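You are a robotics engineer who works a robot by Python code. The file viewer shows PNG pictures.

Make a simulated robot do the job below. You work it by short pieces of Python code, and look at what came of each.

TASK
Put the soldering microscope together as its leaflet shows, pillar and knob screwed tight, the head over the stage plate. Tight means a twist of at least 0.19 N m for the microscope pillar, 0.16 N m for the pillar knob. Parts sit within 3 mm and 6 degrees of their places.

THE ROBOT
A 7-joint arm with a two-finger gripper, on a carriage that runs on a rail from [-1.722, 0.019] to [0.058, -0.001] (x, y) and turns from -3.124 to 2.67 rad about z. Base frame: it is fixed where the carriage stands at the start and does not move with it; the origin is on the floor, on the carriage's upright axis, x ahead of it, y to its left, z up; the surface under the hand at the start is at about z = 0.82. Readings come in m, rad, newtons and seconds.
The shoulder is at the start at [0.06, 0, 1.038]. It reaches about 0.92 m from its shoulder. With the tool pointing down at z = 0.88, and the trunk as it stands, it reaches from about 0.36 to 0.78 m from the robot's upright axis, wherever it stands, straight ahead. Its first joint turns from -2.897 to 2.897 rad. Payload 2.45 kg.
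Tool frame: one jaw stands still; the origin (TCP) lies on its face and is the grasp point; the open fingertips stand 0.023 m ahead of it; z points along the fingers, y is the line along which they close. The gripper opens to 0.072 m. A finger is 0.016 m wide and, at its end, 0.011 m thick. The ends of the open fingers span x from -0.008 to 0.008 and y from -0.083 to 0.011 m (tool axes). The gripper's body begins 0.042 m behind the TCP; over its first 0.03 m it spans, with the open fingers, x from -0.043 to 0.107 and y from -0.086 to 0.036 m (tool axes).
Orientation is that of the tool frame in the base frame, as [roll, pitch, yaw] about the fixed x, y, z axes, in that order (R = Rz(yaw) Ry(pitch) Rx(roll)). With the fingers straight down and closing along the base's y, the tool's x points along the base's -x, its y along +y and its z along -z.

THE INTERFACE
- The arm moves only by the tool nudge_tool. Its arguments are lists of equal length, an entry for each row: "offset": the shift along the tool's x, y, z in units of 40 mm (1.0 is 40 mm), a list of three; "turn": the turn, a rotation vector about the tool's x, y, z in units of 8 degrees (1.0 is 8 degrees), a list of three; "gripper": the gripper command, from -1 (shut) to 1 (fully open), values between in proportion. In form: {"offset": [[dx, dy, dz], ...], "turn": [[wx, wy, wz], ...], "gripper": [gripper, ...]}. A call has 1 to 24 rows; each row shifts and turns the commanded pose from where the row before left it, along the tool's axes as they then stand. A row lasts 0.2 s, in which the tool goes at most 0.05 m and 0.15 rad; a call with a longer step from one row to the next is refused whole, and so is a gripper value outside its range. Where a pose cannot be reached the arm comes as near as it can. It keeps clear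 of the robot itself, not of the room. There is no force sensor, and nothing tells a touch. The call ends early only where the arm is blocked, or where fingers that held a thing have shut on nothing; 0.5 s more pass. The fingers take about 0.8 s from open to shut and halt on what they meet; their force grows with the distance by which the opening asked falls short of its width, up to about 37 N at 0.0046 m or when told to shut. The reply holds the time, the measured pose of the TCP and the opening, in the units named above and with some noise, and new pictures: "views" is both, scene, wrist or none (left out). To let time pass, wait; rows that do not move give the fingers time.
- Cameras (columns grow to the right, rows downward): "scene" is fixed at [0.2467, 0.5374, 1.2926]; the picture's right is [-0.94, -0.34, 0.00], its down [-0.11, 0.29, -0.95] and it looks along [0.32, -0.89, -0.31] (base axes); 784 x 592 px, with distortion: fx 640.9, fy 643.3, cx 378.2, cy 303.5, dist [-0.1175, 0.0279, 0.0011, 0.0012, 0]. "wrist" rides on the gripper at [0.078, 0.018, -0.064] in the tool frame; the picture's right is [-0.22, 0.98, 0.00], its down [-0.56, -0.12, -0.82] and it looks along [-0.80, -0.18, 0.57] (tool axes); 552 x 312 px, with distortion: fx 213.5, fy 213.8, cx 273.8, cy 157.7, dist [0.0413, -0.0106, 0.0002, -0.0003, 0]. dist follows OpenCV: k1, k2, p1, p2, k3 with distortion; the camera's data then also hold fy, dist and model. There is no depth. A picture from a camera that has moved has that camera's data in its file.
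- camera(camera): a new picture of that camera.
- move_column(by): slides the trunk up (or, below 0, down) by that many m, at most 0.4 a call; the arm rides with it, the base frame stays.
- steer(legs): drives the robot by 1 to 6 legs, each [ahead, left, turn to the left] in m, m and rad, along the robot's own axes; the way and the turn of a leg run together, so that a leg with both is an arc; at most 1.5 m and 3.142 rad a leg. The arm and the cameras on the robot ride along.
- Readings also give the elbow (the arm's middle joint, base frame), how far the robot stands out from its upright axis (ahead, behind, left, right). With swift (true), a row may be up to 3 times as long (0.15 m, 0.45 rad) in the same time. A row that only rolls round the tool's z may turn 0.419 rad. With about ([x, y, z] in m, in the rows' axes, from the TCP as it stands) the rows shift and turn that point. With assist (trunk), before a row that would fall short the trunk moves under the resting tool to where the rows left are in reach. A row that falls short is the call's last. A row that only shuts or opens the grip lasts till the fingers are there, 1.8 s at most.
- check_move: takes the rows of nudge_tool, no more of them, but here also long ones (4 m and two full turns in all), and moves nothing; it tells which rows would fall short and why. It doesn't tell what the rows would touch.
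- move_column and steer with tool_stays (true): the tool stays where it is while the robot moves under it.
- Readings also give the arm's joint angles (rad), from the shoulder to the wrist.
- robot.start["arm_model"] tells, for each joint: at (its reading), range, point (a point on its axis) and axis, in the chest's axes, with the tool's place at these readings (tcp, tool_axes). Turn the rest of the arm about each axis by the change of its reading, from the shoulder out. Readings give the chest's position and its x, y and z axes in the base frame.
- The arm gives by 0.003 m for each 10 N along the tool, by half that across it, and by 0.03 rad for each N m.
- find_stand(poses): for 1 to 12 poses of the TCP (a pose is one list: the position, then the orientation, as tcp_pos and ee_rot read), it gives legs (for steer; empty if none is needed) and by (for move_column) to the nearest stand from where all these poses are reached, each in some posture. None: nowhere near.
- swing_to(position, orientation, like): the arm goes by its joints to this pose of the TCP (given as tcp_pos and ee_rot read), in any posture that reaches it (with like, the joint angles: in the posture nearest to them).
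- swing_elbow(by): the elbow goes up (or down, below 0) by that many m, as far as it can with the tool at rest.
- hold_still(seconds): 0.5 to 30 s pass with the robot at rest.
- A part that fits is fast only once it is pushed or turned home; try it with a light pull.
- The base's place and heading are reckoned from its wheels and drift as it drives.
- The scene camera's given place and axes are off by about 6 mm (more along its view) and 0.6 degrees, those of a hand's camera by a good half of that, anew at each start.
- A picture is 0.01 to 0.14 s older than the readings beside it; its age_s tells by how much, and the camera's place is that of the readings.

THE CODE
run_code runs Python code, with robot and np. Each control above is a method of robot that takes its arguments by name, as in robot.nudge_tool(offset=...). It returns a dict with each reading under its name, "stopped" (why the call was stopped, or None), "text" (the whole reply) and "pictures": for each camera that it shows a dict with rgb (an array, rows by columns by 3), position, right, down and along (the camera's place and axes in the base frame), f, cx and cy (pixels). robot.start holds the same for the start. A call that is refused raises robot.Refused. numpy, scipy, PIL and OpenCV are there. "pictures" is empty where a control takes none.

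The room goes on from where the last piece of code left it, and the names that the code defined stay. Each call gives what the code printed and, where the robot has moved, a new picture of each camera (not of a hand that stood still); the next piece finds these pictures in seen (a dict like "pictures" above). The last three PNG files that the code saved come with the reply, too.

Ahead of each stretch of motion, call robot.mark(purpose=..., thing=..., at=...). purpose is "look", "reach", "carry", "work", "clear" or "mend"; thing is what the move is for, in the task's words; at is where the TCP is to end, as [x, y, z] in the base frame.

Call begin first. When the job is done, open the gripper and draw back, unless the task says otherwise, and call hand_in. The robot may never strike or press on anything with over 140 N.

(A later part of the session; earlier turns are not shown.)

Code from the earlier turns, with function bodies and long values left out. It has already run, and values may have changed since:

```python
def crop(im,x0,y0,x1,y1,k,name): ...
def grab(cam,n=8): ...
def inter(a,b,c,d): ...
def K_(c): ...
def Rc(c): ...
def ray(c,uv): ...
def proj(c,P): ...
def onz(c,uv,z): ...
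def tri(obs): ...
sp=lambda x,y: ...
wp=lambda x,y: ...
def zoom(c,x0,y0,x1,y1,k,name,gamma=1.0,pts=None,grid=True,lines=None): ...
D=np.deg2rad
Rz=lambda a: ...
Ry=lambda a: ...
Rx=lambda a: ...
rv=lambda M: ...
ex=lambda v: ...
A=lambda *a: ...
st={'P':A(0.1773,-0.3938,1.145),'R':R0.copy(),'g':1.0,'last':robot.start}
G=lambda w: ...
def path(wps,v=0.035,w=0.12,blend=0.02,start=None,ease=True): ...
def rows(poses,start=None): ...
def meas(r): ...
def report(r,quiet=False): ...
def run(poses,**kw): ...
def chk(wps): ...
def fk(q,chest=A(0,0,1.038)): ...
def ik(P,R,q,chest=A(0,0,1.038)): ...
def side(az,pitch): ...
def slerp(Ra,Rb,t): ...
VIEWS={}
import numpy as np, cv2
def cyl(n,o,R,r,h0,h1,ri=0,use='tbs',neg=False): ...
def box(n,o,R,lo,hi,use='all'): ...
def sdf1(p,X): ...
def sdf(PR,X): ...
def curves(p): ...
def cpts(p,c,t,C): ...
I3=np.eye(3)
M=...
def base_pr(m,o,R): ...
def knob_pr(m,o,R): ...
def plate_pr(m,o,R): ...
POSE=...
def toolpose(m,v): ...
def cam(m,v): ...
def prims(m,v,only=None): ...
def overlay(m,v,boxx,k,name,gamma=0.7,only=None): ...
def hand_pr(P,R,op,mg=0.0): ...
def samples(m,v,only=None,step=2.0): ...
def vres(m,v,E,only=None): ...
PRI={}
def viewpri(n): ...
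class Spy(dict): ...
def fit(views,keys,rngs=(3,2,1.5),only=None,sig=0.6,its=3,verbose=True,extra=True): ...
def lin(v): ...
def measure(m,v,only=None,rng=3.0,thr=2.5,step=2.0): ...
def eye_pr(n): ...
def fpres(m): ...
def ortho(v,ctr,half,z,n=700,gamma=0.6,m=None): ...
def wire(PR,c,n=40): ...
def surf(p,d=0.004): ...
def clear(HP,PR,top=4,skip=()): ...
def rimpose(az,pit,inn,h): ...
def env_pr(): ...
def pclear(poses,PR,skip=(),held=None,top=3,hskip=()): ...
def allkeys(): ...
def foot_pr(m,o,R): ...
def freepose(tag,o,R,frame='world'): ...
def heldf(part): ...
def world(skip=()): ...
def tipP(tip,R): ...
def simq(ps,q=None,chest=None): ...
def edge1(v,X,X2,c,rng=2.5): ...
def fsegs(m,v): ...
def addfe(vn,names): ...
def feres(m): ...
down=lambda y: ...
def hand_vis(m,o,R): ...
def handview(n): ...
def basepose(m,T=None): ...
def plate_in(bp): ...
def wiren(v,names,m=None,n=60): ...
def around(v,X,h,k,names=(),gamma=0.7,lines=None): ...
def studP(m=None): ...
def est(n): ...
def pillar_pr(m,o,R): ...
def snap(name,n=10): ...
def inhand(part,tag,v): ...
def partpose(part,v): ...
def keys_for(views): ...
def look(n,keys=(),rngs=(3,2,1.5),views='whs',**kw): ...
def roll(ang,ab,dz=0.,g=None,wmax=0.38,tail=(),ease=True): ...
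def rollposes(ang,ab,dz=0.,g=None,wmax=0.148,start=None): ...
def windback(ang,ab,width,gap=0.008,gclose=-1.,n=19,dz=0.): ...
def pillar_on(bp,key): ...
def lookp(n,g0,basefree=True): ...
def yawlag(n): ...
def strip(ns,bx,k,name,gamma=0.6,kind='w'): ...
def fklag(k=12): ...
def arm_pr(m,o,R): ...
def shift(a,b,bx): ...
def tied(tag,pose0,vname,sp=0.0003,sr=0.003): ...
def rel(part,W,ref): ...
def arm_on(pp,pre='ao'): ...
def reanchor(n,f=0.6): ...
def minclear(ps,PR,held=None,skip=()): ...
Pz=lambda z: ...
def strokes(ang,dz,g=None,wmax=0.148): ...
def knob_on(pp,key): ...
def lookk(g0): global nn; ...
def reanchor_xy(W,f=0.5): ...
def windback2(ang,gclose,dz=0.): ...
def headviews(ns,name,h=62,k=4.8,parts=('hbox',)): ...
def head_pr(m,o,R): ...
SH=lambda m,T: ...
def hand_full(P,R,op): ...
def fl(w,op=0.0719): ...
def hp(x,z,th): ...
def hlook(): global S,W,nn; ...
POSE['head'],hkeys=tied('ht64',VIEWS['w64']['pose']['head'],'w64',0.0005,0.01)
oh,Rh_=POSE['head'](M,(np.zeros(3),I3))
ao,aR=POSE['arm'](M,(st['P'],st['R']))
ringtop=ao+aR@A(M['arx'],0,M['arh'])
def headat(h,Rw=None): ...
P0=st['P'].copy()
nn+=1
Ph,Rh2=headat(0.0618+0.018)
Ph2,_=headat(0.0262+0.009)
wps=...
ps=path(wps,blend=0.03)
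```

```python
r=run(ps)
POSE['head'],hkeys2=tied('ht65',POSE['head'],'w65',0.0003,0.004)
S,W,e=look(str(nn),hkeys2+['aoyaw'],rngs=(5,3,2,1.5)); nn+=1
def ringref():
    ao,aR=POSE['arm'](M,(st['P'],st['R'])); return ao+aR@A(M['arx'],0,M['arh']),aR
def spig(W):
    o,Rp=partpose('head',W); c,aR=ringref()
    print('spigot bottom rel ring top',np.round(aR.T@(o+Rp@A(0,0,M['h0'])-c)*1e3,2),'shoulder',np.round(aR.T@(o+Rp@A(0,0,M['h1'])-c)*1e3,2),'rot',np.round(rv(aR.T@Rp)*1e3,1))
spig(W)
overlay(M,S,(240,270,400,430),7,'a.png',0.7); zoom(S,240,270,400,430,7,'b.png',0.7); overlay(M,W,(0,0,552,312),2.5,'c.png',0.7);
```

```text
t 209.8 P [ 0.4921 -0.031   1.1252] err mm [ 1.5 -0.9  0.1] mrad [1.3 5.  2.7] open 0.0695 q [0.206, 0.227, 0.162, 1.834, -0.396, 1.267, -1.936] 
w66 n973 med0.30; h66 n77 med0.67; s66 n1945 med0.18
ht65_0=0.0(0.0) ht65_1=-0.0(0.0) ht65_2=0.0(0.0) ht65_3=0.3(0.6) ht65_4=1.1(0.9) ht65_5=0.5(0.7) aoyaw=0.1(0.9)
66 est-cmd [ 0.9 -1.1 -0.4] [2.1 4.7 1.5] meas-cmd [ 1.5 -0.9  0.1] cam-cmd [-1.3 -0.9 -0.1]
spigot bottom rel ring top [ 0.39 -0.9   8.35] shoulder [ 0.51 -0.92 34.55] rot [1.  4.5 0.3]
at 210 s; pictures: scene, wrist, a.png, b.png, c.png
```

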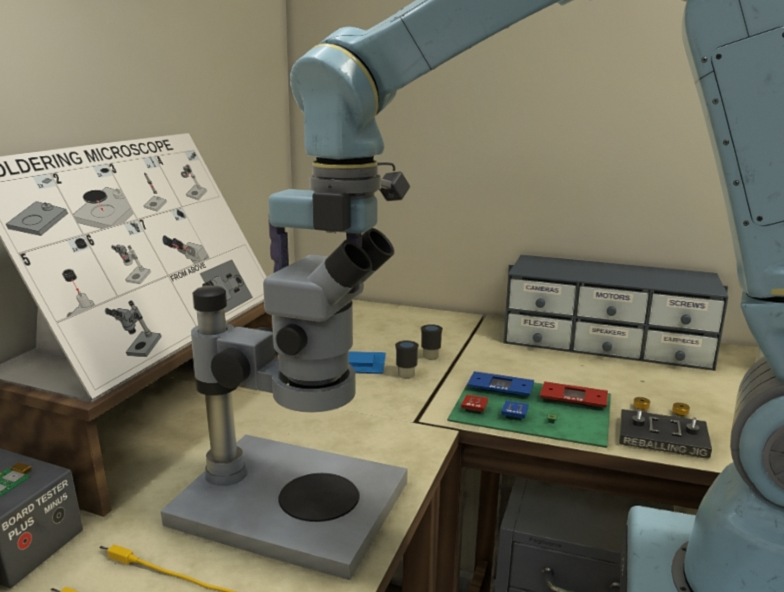

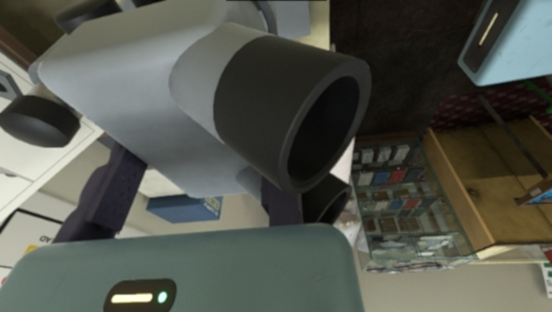

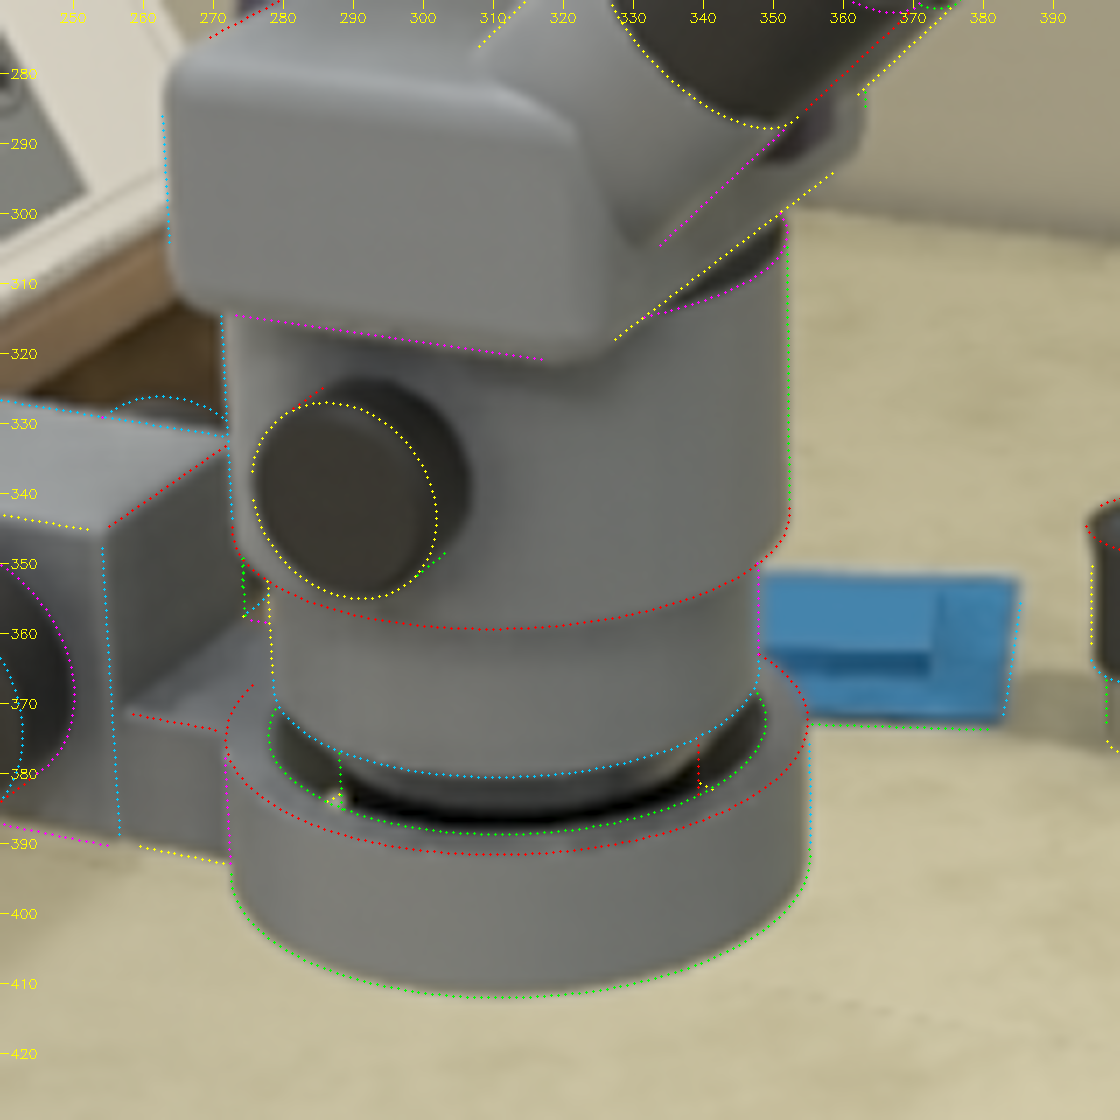

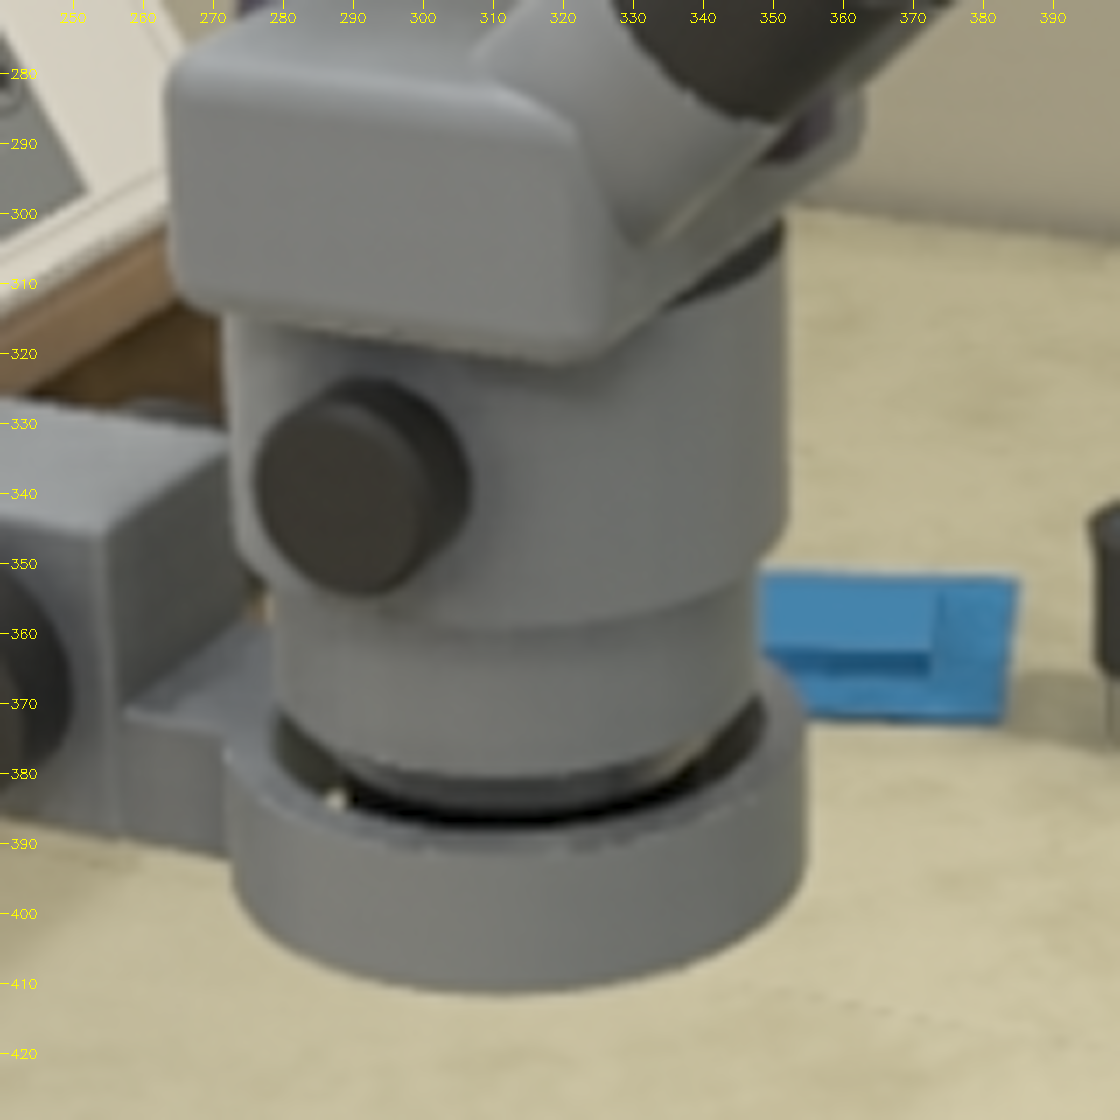

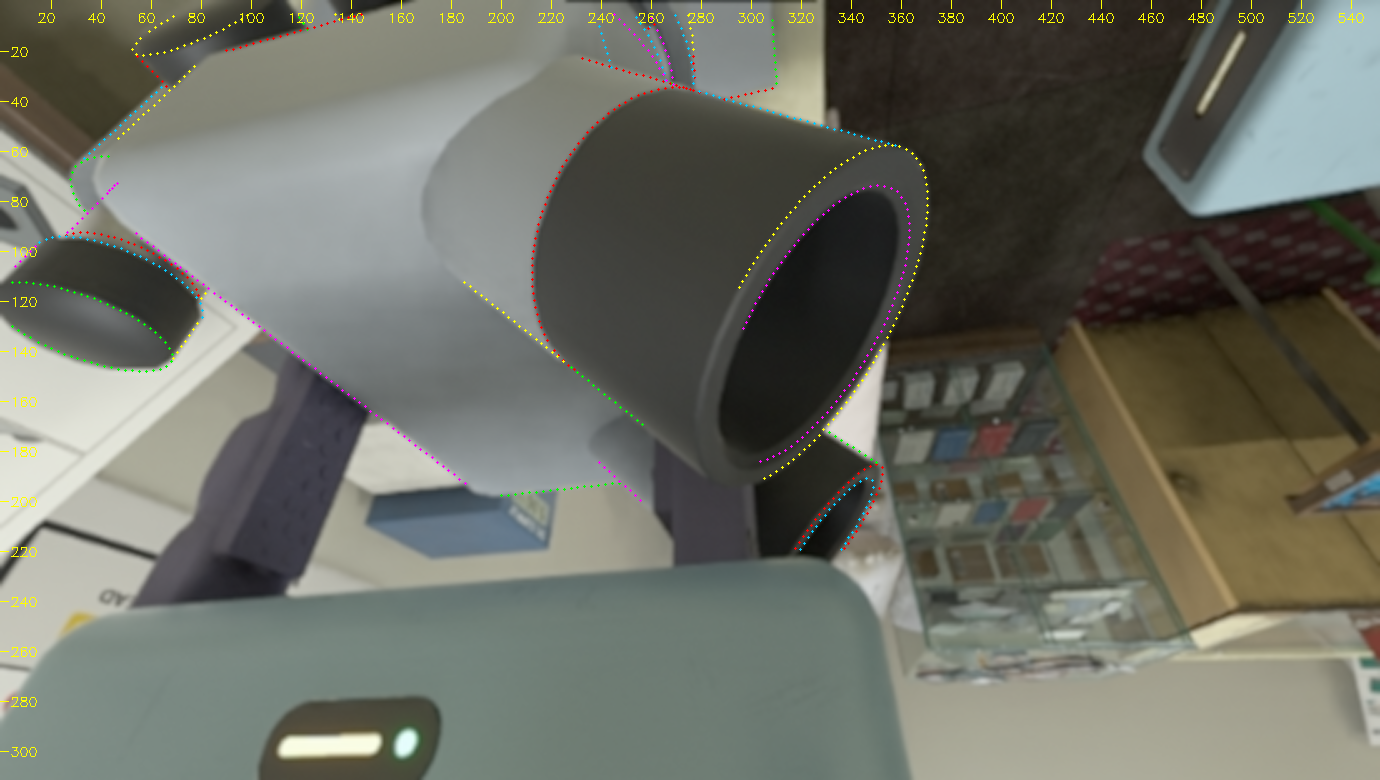

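```python
reanchor(66,0.6)
r=run(path([(*headat(0.0262+0.003),None,0.004),(*headat(0.0262-0.004),None,0.003)],blend=0.01))
S,W,e=look(str(nn),hkeys2+['aoyaw'],rngs=(4,3,2,1.5)); nn+=1
spig(W); overlay(M,S,(240,270,400,430),6,'a.png',0.7);
```

```text
t 211.1 P [ 0.4904 -0.0306  1.1129] err mm [-0.4 -0.3  0.8] mrad [ 0.1 -4.2  1.4] open 0.0695 q [0.204, 0.232, 0.162, 1.866, -0.382, 1.213, -1.913] 
w67 n1025 med0.33; h67 n76 med0.66; s67 n1886 med0.20
ht65_0=0.0(0.0) ht65_1=-0.0(0.0) ht65_2=0.1(0.0) ht65_3=0.9(0.6) ht65_4=1.0(0.9) ht65_5=0.6(0.7) aoyaw=1.6(0.9)
67 est-cmd [-0.3  0.2  1.1] [ 0.  -3.7  1.7] meas-cmd [-0.4 -0.3  0.8] cam-cmd [-2.  -0.7  0.6]
spigot bottom rel ring top [ 0.19  0.46 -2.72] shoulder [ 0.08  0.46 23.47] rot [ 0.1 -4.4  0.1]
at 211 s; pictures: scene, wrist, a.png
```

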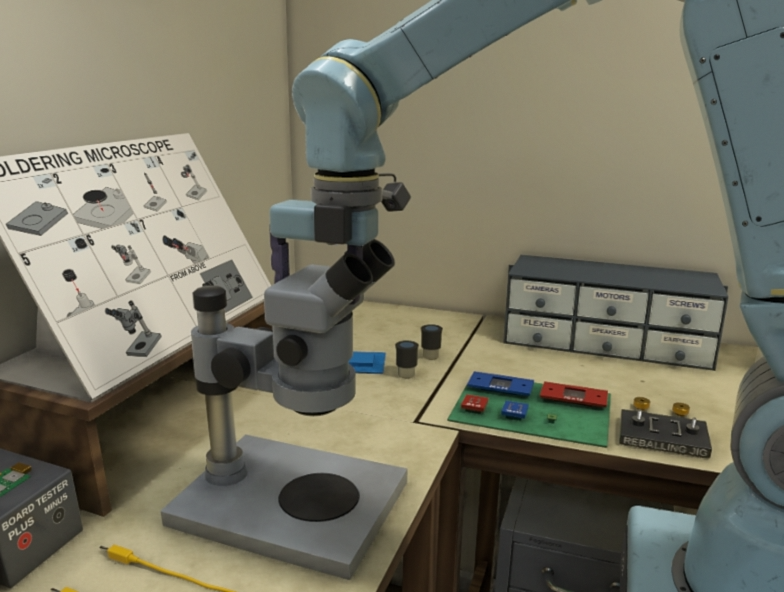

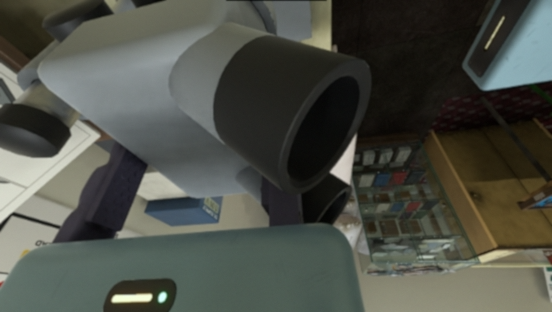

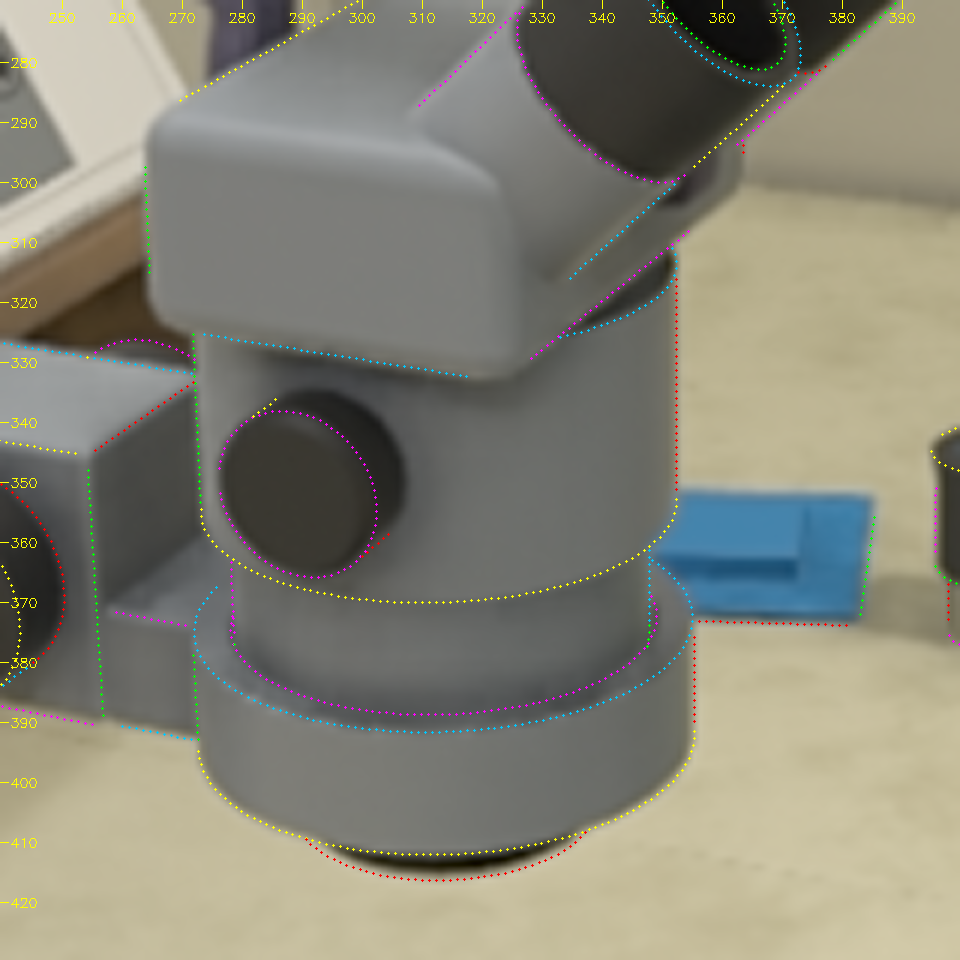

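```python
r=run(path([(*headat(0.015),None,0.004)],blend=0.008))
err=st['last']['tcp_pos'][2]-st['P'][2] if 'tcp_pos' in st['last'] else None
print(err)
if err<0.003:
    r=run(path([(*headat(0.003),None,0.004)],blend=0.008))
S,W,e=look(str(nn),hkeys2+['aoyaw'],rngs=(4,3,2,1.5)); nn+=1
spig(W); overlay(M,S,(240,270,400,450),6,'a.png',0.7);
```

```text
t 212.2 P [ 0.4913 -0.03    1.1056] err mm [0.5 0.6 0.7] mrad [ 2.1 -4.9 -0.2] open 0.0695 q [0.204, 0.239, 0.162, 1.881, -0.374, 1.185, -1.902] 
0.0006654493973561326
t 213.3 P [ 0.4922 -0.031   1.0931] err mm [ 1.2 -0.4  0.2] mrad [ 1.1 -4.9 -1.2] open 0.0695 q [0.202, 0.253, 0.162, 1.904, -0.363, 1.141, -1.885] 
w68 n1089 med0.34; h68 n77 med0.66; s68 n1873 med0.19
ht65_0=0.0(0.0) ht65_1=0.0(0.0) ht65_2=0.1(0.0) ht65_3=0.2(0.6) ht65_4=1.6(0.9) ht65_5=0.1(0.7) aoyaw=3.6(0.9)
68 est-cmd [-0.3  0.2  0.2] [ 0.2 -6.4  0.1] meas-cmd [ 1.2 -0.4  0.2] cam-cmd [-1.8  0.9 -0.6]
spigot bottom rel ring top [  0.3    0.42 -22.74] shoulder [0.15 0.43 3.46] rot [-0.3 -5.6 -1.5]
at 213 s; pictures: scene, wrist, a.png
```

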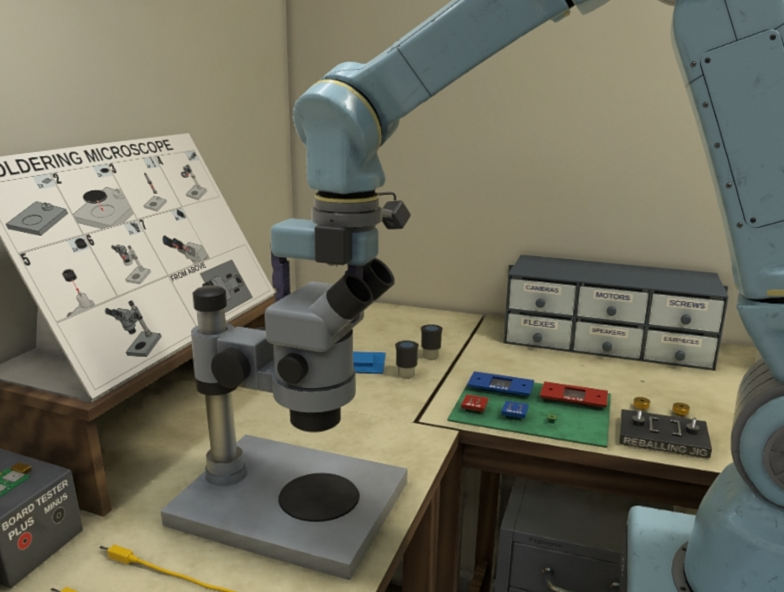

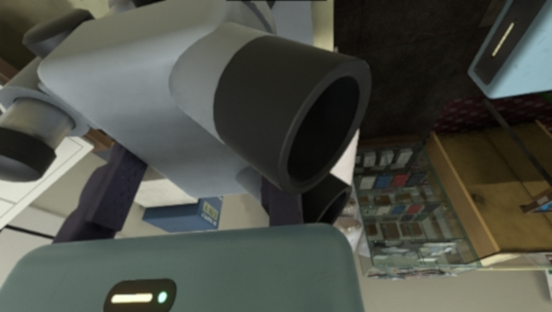

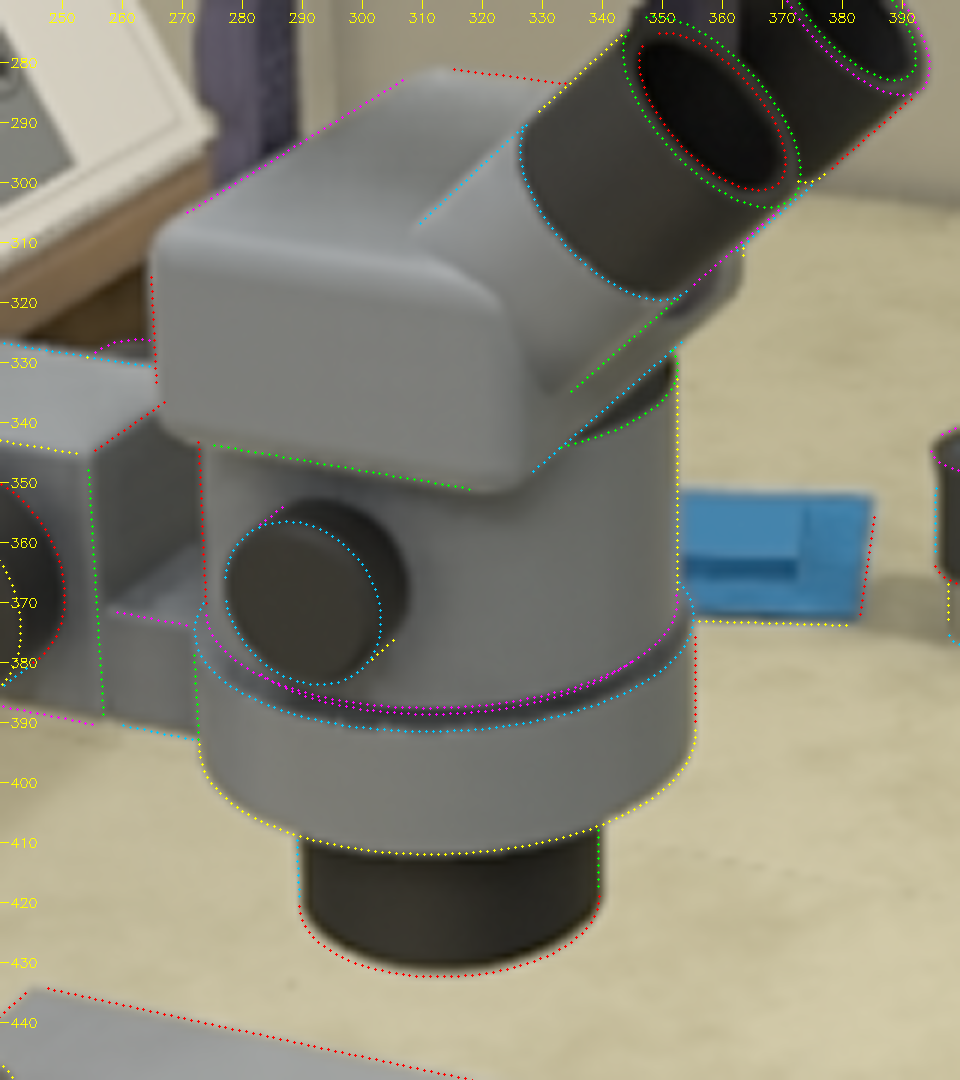

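```python
robot.mark(purpose='work',thing='microscope head',at=list(map(float,headat(0)[0])))
Pseat=st['P']+A(0,-0.0004,-0.0034)
r=run(path([(Pseat+A(0,0,-0.006),None,None,0.003)],blend=0.008))
S,W,e=look(str(nn),hkeys2+['aoyaw','aop','aoz'],rngs=(4,3,2,1.5)); nn+=1
spig(W); overlay(M,S,(180,270,400,450),5,'a.png',0.7);
```

```text
t 214.3 P [ 0.4903 -0.0314  1.09  ] err mm [-0.7 -0.4  6.5] mrad [  2.  -12.9   0.8] open 0.0695 q [0.206, 0.255, 0.162, 1.915, -0.354, 1.121, -1.881] 
w69 n1077 med0.32; h69 n76 med0.60; s69 n1858 med0.19
ht65_0=-0.0(0.0) ht65_1=-0.0(0.0) ht65_2=0.1(0.0) ht65_3=0.3(0.7) ht65_4=1.0(0.9) ht65_5=0.3(0.7) aoyaw=5.3(1.0) aop=-12.6(0.9) aoz=0.6(0.1)
69 est-cmd [-0.8 -0.2  6.2] [  2.4 -12.3   0.2] meas-cmd [-0.7 -0.4  6.5] cam-cmd [-2.6 -1.4  6.7]
spigot bottom rel ring top [  0.48   0.19 -25.69] shoulder [0.19 0.13 0.51] rot [  2.4 -11.2  -3.3]
at 214 s; pictures: scene, wrist, a.png
```

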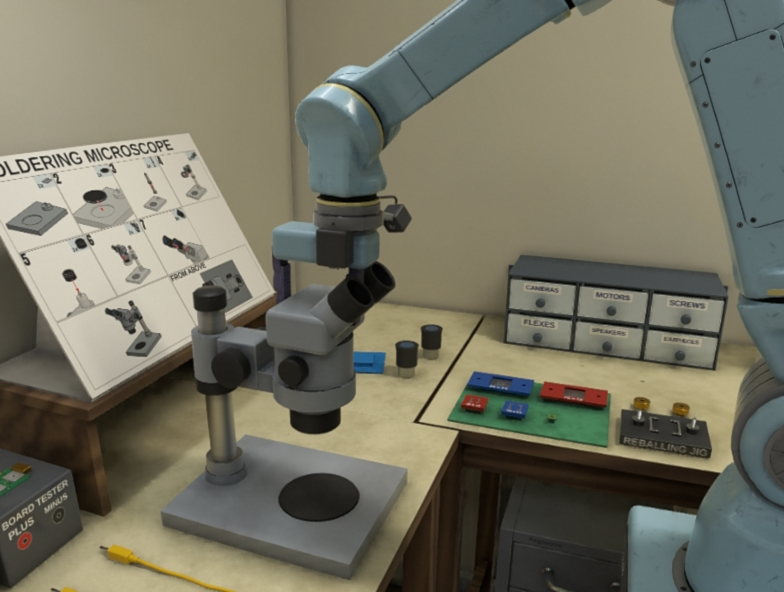

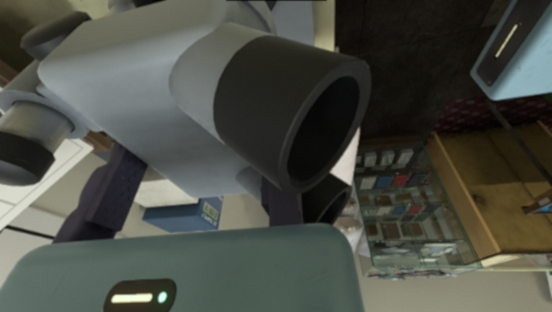

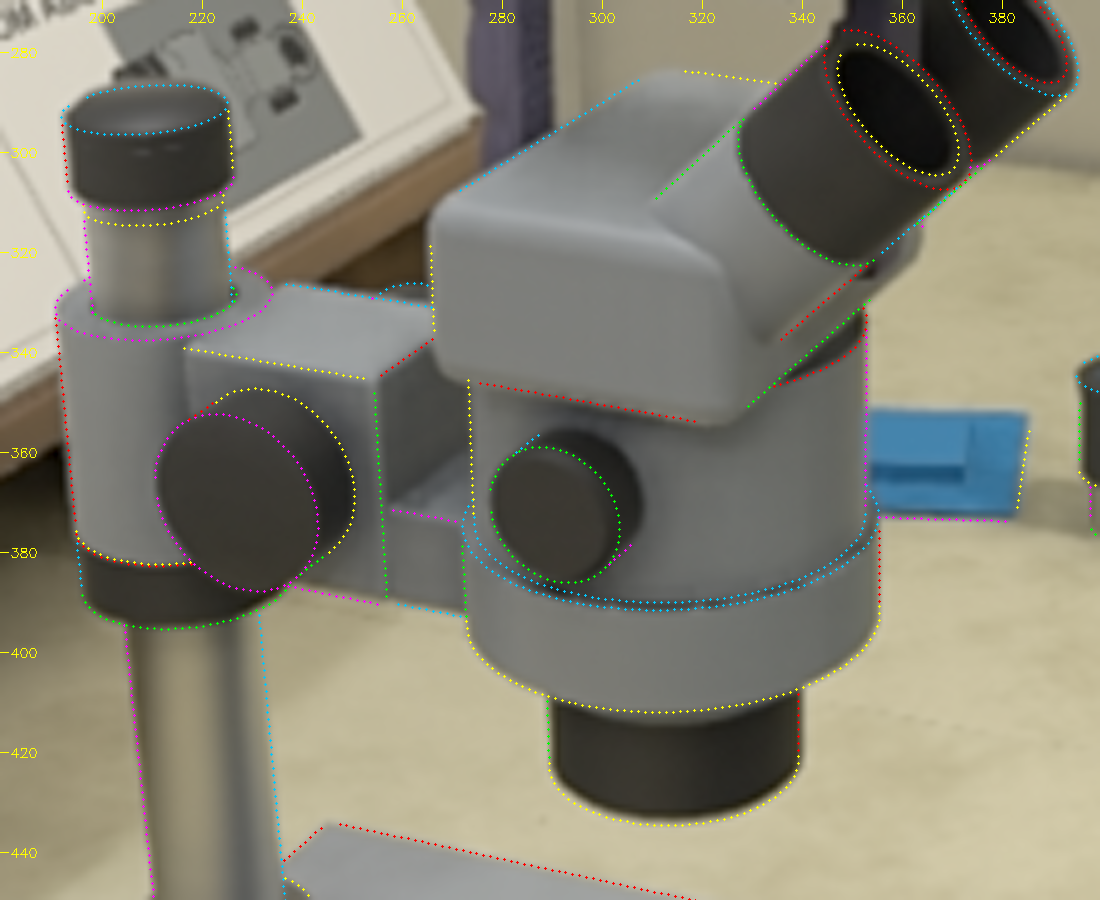

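```python
print({k:round(v*1e3,1) for k,v in M.items() if k[0]=='e'})
am=robot.start['arm_model']; print(am)
print(st['last']['text'])
overlay(M,S,(380,310,460,390),10,'a.png',0.6); zoom(S,380,310,460,390,10,'b.png',0.5)
zoom(S,70,195,260,370,6,'c.png',0.9);
```

```text
return lambda m,o,R:[cyl(n+'barrel',o,R,m['ebr'],0,m['ebh'],use='bs'),cyl(n+'body',o,R,m['er'],m['ebh'],m['eh']-0.008,use='bs'),cyl(n+'fl',o,R,m['er']+0.0005,m['eh']-0.008,m['eh'],use=''),cyl(n+'top',o,R,m['etr'],m['eh']-0.001,m['eh'],use='t'),cyl(n+'lens',o,R,m['elr'],m['eh']-0.001,m['elh'],use='t')]

{'e1x': np.float64(551.6), 'e1y': np.float64(-436.6), 'e2x': np.float64(533.1), 'e2y': np.float64(-529.5), 'ebr': np.float64(15.0), 'ebh': np.float64(21.6), 'er': np.float64(18.9), 'eh': np.float64(57.6), 'etr': np.float64(20.5), 'elr': np.float64(11.9), 'elh': np.float64(57.7)}
{'at': [0.83008, 0.17994, -0.52116, 1.86, -0.27471, 1.32942, -1.76034], 'range': [[-2.86234, 2.86234], [-1.46608, 2.05949], [-2.56563, 2.56563], [0.03491, 2.56563], [-2.86234, 2.86234], [-2.86234, 2.86234], [-3.00197, 3.00197]], 'point': [[0.06, 0.0, -0.1684], [0.06, 0.0, 0.0], [0.0747, -0.0161, 0.1198], [0.117, -0.0906, 0.3934], [0.1409, -0.1981, 0.3832], [0.1773, -0.3937, 0.2886], [0.1773, -0.3937, 0.2186]], 'axis': [[0.0, 0.0, -1.0], [0.738, 0.6748, 0.0], [0.1208, -0.1321, 0.9838], [0.9706, 0.2238, -0.0891], [0.1653, -0.8879, -0.4294], [0.8504, -0.1632, -0.5001], [0.0, 0.0, -1.0]], 'slides': [False, False, False, False, False, False, False], 'tcp': [0.1773, -0.3938, 0.107], 'tool_axes': [[-1.0, 0.0, 0.0], [0.0, 1.0, 0.0], [0.0, 0.0, -1.0]]}
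clock: 214.3
tcp_pos: [0.4903, -0.0314, 1.09]
ee_rot: [-3.12, -0.002, -1.585]
opening: 0.0695
joint angles: [0.206, 0.255, 0.162, 1.915, -0.354, 1.121, -1.881]
elbow: [0.1975, -0.0223, 1.4202]
joints allow a turn about the tool's z of: [6.283, -1.222]
trunk travel left (down, up): [-0.521, 0.069]
robot x, y, heading: [-0.0025, -0.0012, 0.003]
stands out: [0.575, 1.933, 0.219, 0.219]
chest position: [0.0006, -0.0002, 1.0373]
chest axes: [[1.0, 0.0, 0.0001], [0.0, 1.0, -0.0001], [-0.0001, 0.0001, 1.0]]
at 214 s; pictures: a.png, b.png, c.png
```

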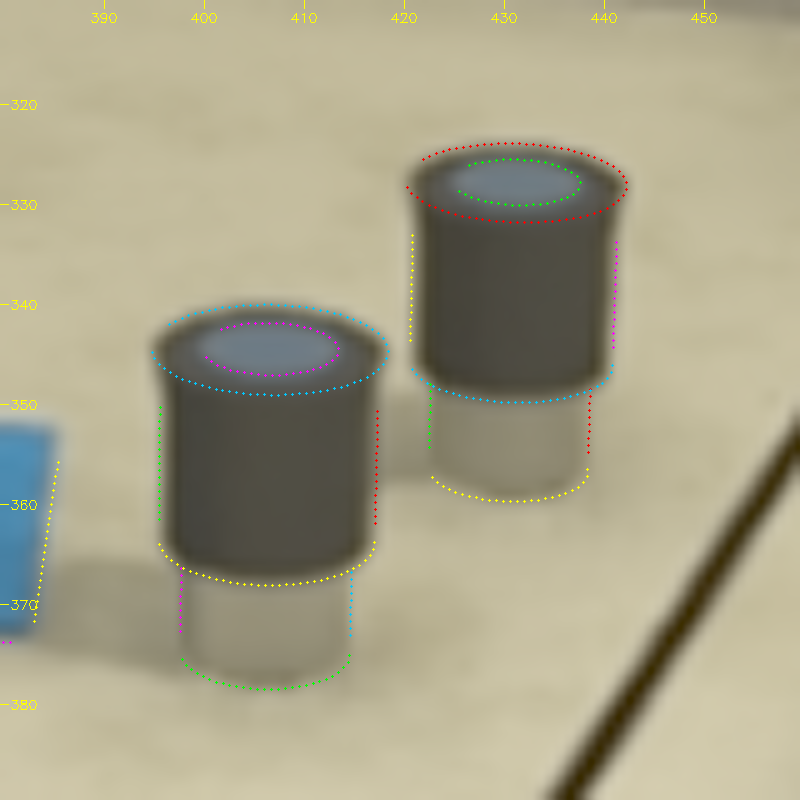

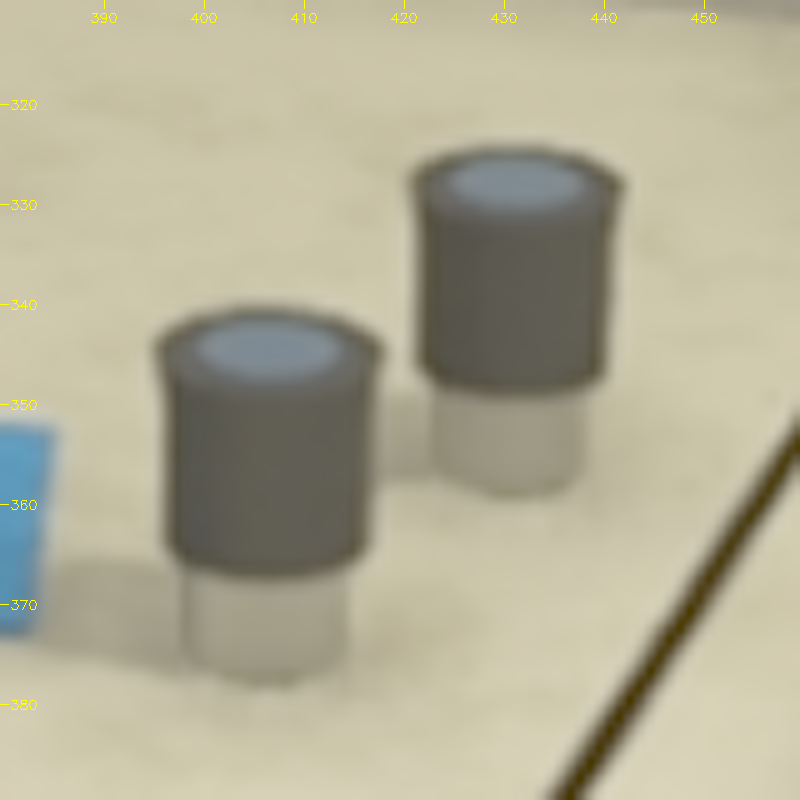

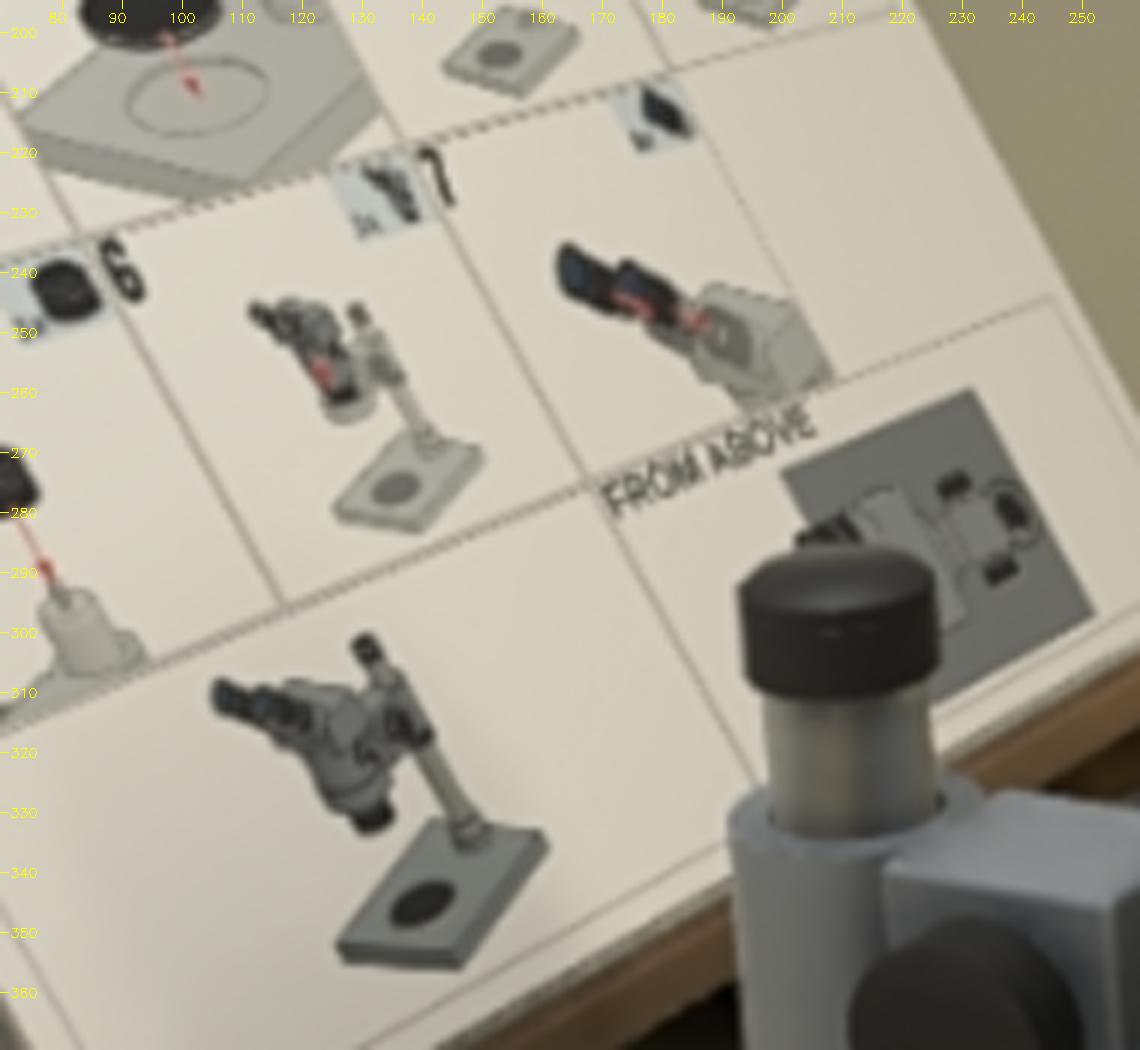

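```python
r=run(path([(Pseat+A(0.0003,0,0.002),None,None,0.003)],blend=0.008))
S,W,e=look(str(nn),hkeys2+['aoyaw','aop','aoz'],rngs=(4,3,2,1.5)); nn+=1
spig(W)
```

```text
t 215.5 P [ 0.492  -0.0318  1.0917] err mm [ 0.7 -0.8  0.2] mrad [ 1.2 -3.9  1.8] open 0.0695 q [0.204, 0.255, 0.162, 1.906, -0.363, 1.138, -1.883] 
w70 n1081 med0.33; h70 n76 med0.61; s70 n1834 med0.19
ht65_0=-0.0(0.0) ht65_1=-0.0(0.0) ht65_2=0.1(0.0) ht65_3=0.4(0.7) ht65_4=0.7(0.9) ht65_5=0.4(0.7) aoyaw=5.6(1.0) aop=-10.2(0.9) aoz=0.6(0.1)
70 est-cmd [-0.4 -0.1 -0.2] [ 0.5 -4.8  1.6] meas-cmd [ 0.7 -0.8  0.2] cam-cmd [-2.6 -0.6 -0.8]
spigot bottom rel ring top [  0.36   0.18 -24.71] shoulder [0.2  0.16 1.49] rot [ 0.8 -6.2 -2.3]
at 216 s; pictures: scene, wrist
```

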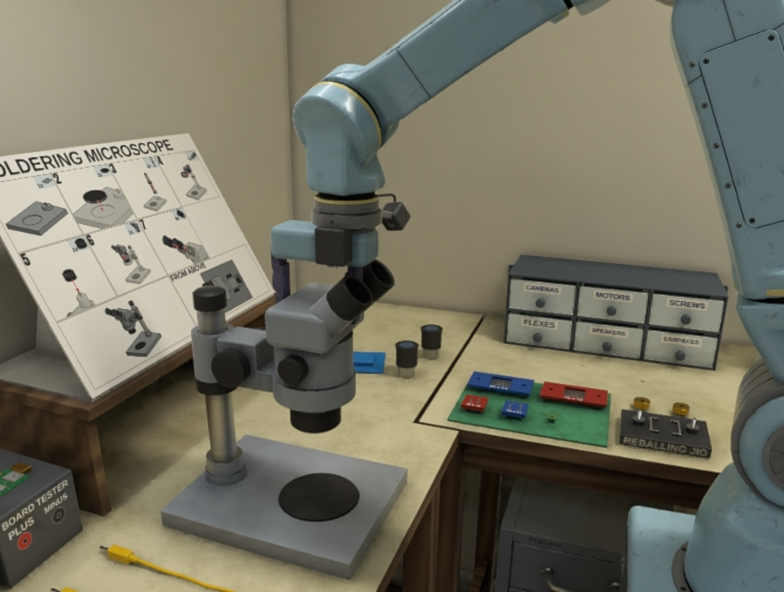

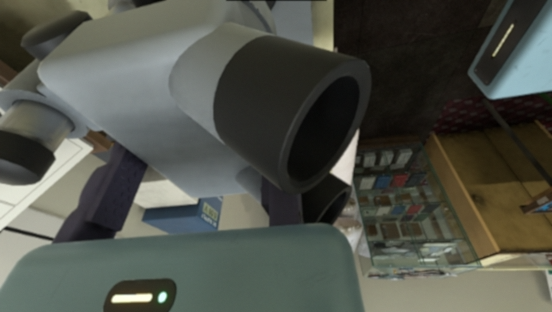

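```python
c,aR=ringref()
def rotabout(P,R,c,w):
    E=ex(np.array(w,float)); return c+E@(P-c),E@R
Pf,Rf=rotabout(st['P']+A(0,0,-0.0015),st['R'],c,(0,0.005,0))
Pp_,Rp_=rotabout(Pf+A(0,0,-0.008),Rf,c,(0,0.006,0))
r=run(path([(Pf,Rf,None,0.003),(Pp_,Rp_,None,0.003)],blend=0.008))
S,W,e=look(str(nn),hkeys2+['aoyaw','aop','aoz'],rngs=(4,3,2,1.5)); nn+=1
spig(W); zoom(S,255,340,375,440,9,'a.png',0.7);
```

```text
t 216.5 P [ 0.4912 -0.0304  1.0907] err mm [-1.   0.6  8.2] mrad [  4.2 -14.9   2.8] open 0.0695 q [0.206, 0.262, 0.162, 1.906, -0.358, 1.133, -1.888] 
w71 n1076 med0.33; h71 n76 med0.71; s71 n1841 med0.19
ht65_0=-0.0(0.0) ht65_1=-0.0(0.0) ht65_2=0.1(0.0) ht65_3=0.4(0.7) ht65_4=0.9(0.9) ht65_5=0.3(0.8) aoyaw=5.9(1.0) aop=-12.7(0.9) aoz=0.6(0.1)
71 est-cmd [-1.3 -0.3  7.2] [  4.  -16.    2.2] meas-cmd [-1.   0.6  8.2] cam-cmd [-2.9 -1.5  7.8]
spigot bottom rel ring top [  0.41   0.42 -26.02] shoulder [0.32 0.31 0.18] rot [ 4.1 -3.7 -1.9]
at 217 s; pictures: scene, wrist, a.png
```

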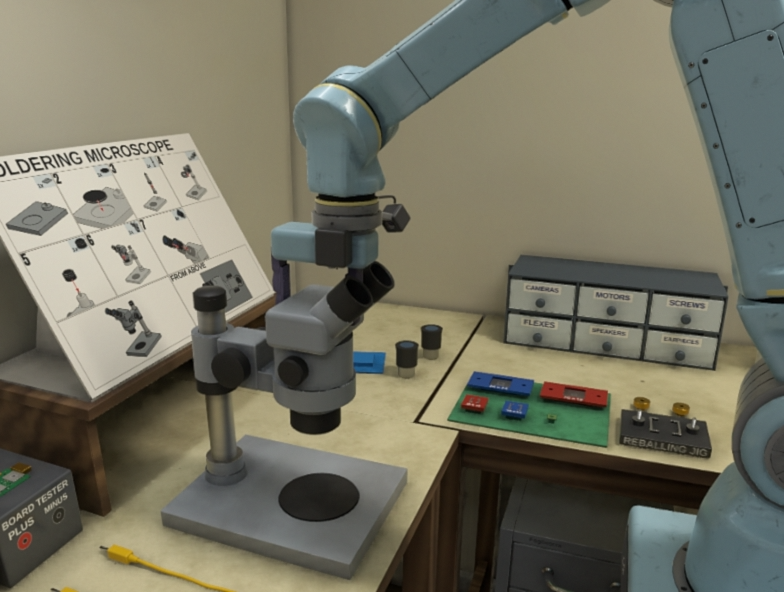

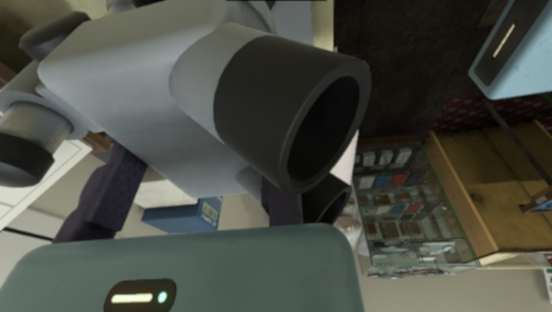

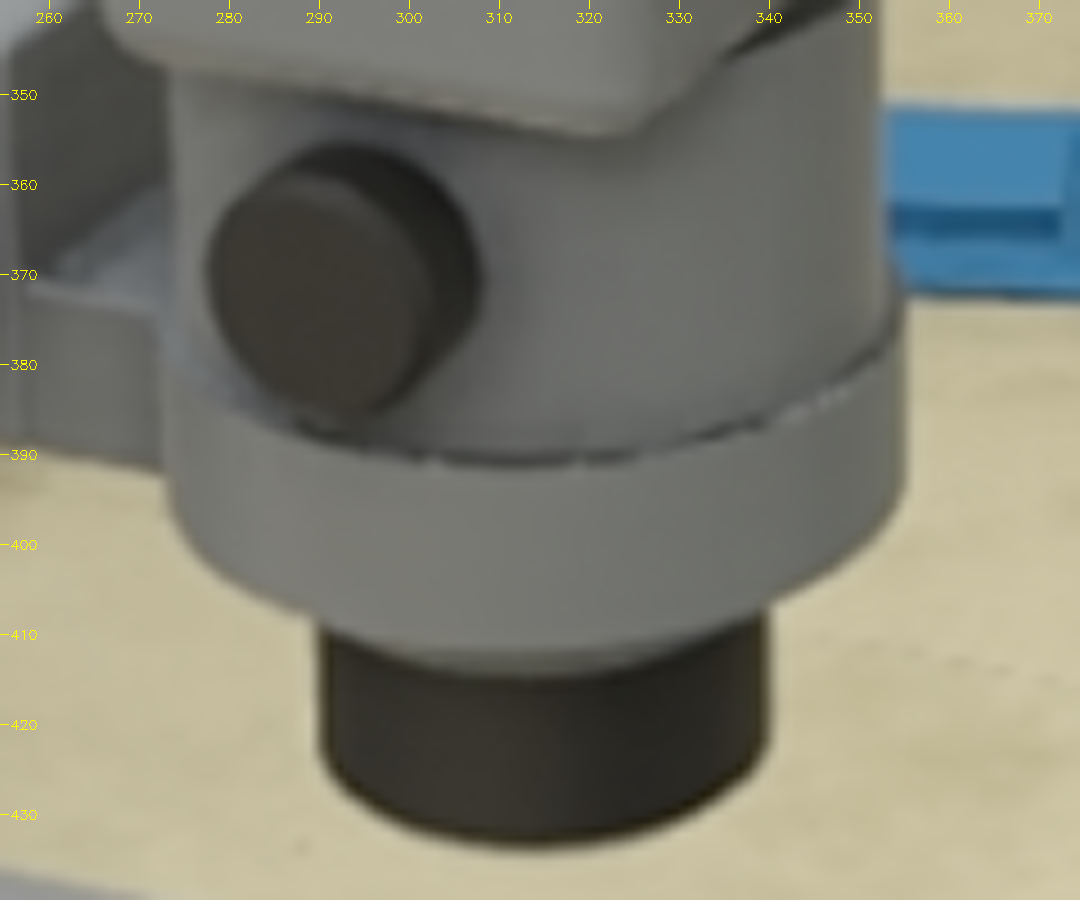

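```python
PHI=D(20)
def egrasp(o,Re,psi,gap=0.0,back=0.0,phi=None,ez=0.041):
    R=Re@down(psi)@Ry(PHI if phi is None else phi)
    return o+Re@A(0,0,ez)-R@A(0,-(0.019+gap),0.009+back),R
ho,hR=partpose('head',VIEWS['w71'])
def tubef(s,pose=None):
    o,R=pose or (ho,hR); return o+R@A(M['tx'],s*M['ty'],M['tz']),R@Ry(-M['ta'])
Pa,Ra=toolpose(M,VIEWS['w71'])
for psi in (40,60,75,90):
    out=[]
    q=np.array(st['last']['joint angles']); cur=(Pa+A(0,0,0.07),Ra,1.)
    for en,s in (('e1',-1),('e2',1)):
        eo=A(M[en+'x'],M[en+'y'],M['zt'])
        Pg,Rg=egrasp(eo,I3,D(psi)); to,tR=tubef(s)
        Pi,Ri=egrasp(to+tR@A(0,0,0.015),tR,0); Pj,_=egrasp(to-tR@A(0,0,0.0216),tR,0)
        ps=path([(Pg+A(0,0,0.1),Rg,None),(Pg,Rg,None)],start=cur); Q=simq(ps,q); print(psi,en,'grasp',np.round(Q[-1],2),round(Q[:,7].max(),3)); q=Q[-1,:7]
        ps=path([(Pg+A(0,0,0.1),Rg,None),(Pi,Ri,None)],start=(Pg,Rg,1.)); Q=simq(ps,q); print('   pre',np.round(Q[-1],2),round(Q[:,7].max(),3)); q=Q[-1,:7]
        Q=simq([(Pj,Ri,1)],q); print('   in ',np.round(Q[-1],2)); cur=(Pi,Ri,1.)
```

```text
40 e1 grasp [ 0.52  1.06 -0.2   1.18 -0.51  1.18 -1.54  0.  ] 0.0
   pre [ 0.18 -0.14  0.03  2.21 -0.07  0.73 -0.41  0.  ] 0.0
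   in  [ 0.18 -0.04  0.04  2.2  -0.05  0.63 -0.38  0.  ]
40 e2 grasp [ 0.66  1.19 -0.22  0.87 -0.54  1.34 -1.76  0.  ] 0.0
   pre [ 0.1  -0.14  0.16  2.21 -0.2   0.72 -0.11  0.  ] 0.0
   in  [ 0.1  -0.05  0.16  2.2  -0.2   0.62 -0.06  0.  ]
60 e1 grasp [ 0.54  1.   -0.17  1.31 -0.54  0.96 -1.74  0.  ] 0.0
   pre [ 0.22 -0.14  0.06  2.21 -0.06  0.73 -0.42  0.  ] 0.0
   in  [ 0.21 -0.04  0.07  2.2  -0.04  0.63 -0.38  0.  ]
60 e2 grasp [ 0.69  1.12 -0.16  1.04 -0.54  1.09 -1.95  0.  ] 0.0
   pre [ 0.15 -0.14  0.2   2.21 -0.18  0.72 -0.13  0.  ] 0.0
   in  [ 0.15 -0.05  0.21  2.2  -0.2   0.62 -0.06  0.  ]
75 e1 grasp [ 0.57  0.97 -0.13  1.39 -0.55  0.81 -1.91  0.  ] 0.0
   pre [ 0.24 -0.14  0.08  2.21 -0.06  0.73 -0.43  0.  ] 0.0
   in  [ 0.24 -0.04  0.1   2.2  -0.04  0.63 -0.38  0.  ]
75 e2 grasp [ 0.72  1.07 -0.11  1.13 -0.54  0.92 -2.13  0.  ] 0.0
   pre [ 0.18 -0.15  0.23  2.21 -0.17  0.72 -0.14  0.  ] 0.0
   in  [ 0.18 -0.05  0.24  2.2  -0.19  0.62 -0.07  0.  ]
90 e1 grasp [ 0.61  0.94 -0.09  1.45 -0.54  0.67 -2.1   0.  ] 0.0
   pre [ 0.27 -0.14  0.11  2.21 -0.05  0.73 -0.44  0.  ] 0.0
   in  [ 0.26 -0.05  0.12  2.2  -0.04  0.63 -0.39  0.  ]
90 e2 grasp [ 0.77  1.04 -0.05  1.19 -0.53  0.79 -2.34  0.  ] 0.0
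   pre [ 0.22 -0.15  0.26  2.21 -0.16  0.72 -0.15  0.  ] 0.0
   in  [ 0.22 -0.05  0.28  2.2  -0.19  0.62 -0.07  0.  ]
at 217 s; pictures: none, as the robot has not moved
```

```python
Pa,Ra=toolpose(M,VIEWS['w71'])
# free-pose head from now on
POSE['head'],hk=freepose('hs',ho,hR)
Ra2=ex(A(-0.002,0.004,0))@Ra
Pu=Pa+A(0.0004,0,-0.0008)
up=-Ra[:,2]
robot.mark(purpose='clear',thing='microscope head',at=list(map(float,Pu+up*0.085)))
ps=path([(Pu,Ra2,None,0.004)],blend=0.006)+[(Pu+A(-0.0007,0,0),Ra2,1.)]*3
ps+=path([(Pu+A(-0.0007,0,0)+up*0.026,None,None,0.008),(Pu+A(-0.0007,0,0)+up*0.085,None,None,0.025)],start=ps[-1],blend=0.015)
r=run(ps)
PRI[hk[0]]=PRI[hk[1]]=(0,0.002); PRI[hk[2]]=(0,0.001)
S,W,e=look(str(nn),hk+['aoyaw','aop'],rngs=(4,3,2,1.5)); nn+=1
spig(W); overlay(M,W,(0,0,552,312),2.5,'a.png',0.7);
```

```text
t 219.6 P [ 0.489  -0.0311  1.1755] err mm [-0.5  0.2  1.6] mrad [ 2.1 -2.9  0.6] open 0.0719 q [0.215, 0.182, 0.168, 1.737, -0.443, 1.436, -2.011] 
w72 n788 med0.27; h72 n59 med0.37; s72 n1874 med0.19
hs_0=-0.1(0.1) hs_1=-0.9(0.2) hs_2=-0.1(0.1) hs_3=-3.6(1.2) hs_4=2.8(0.9) hs_5=-7.0(1.4) aoyaw=6.1(1.1) aop=-12.6(0.7)
72 est-cmd [-0.7 -0.2  1.2] [ 4.4 -4.8  0.9] meas-cmd [-0.5  0.2  1.6] cam-cmd [-1.5  0.   1.6]
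spigot bottom rel ring top [  0.45  -0.29 -26.15] shoulder [ 0.42 -0.3   0.05] rot [ 0.3 -1.1 -9. ]
at 220 s; pictures: scene, wrist, a.png
```

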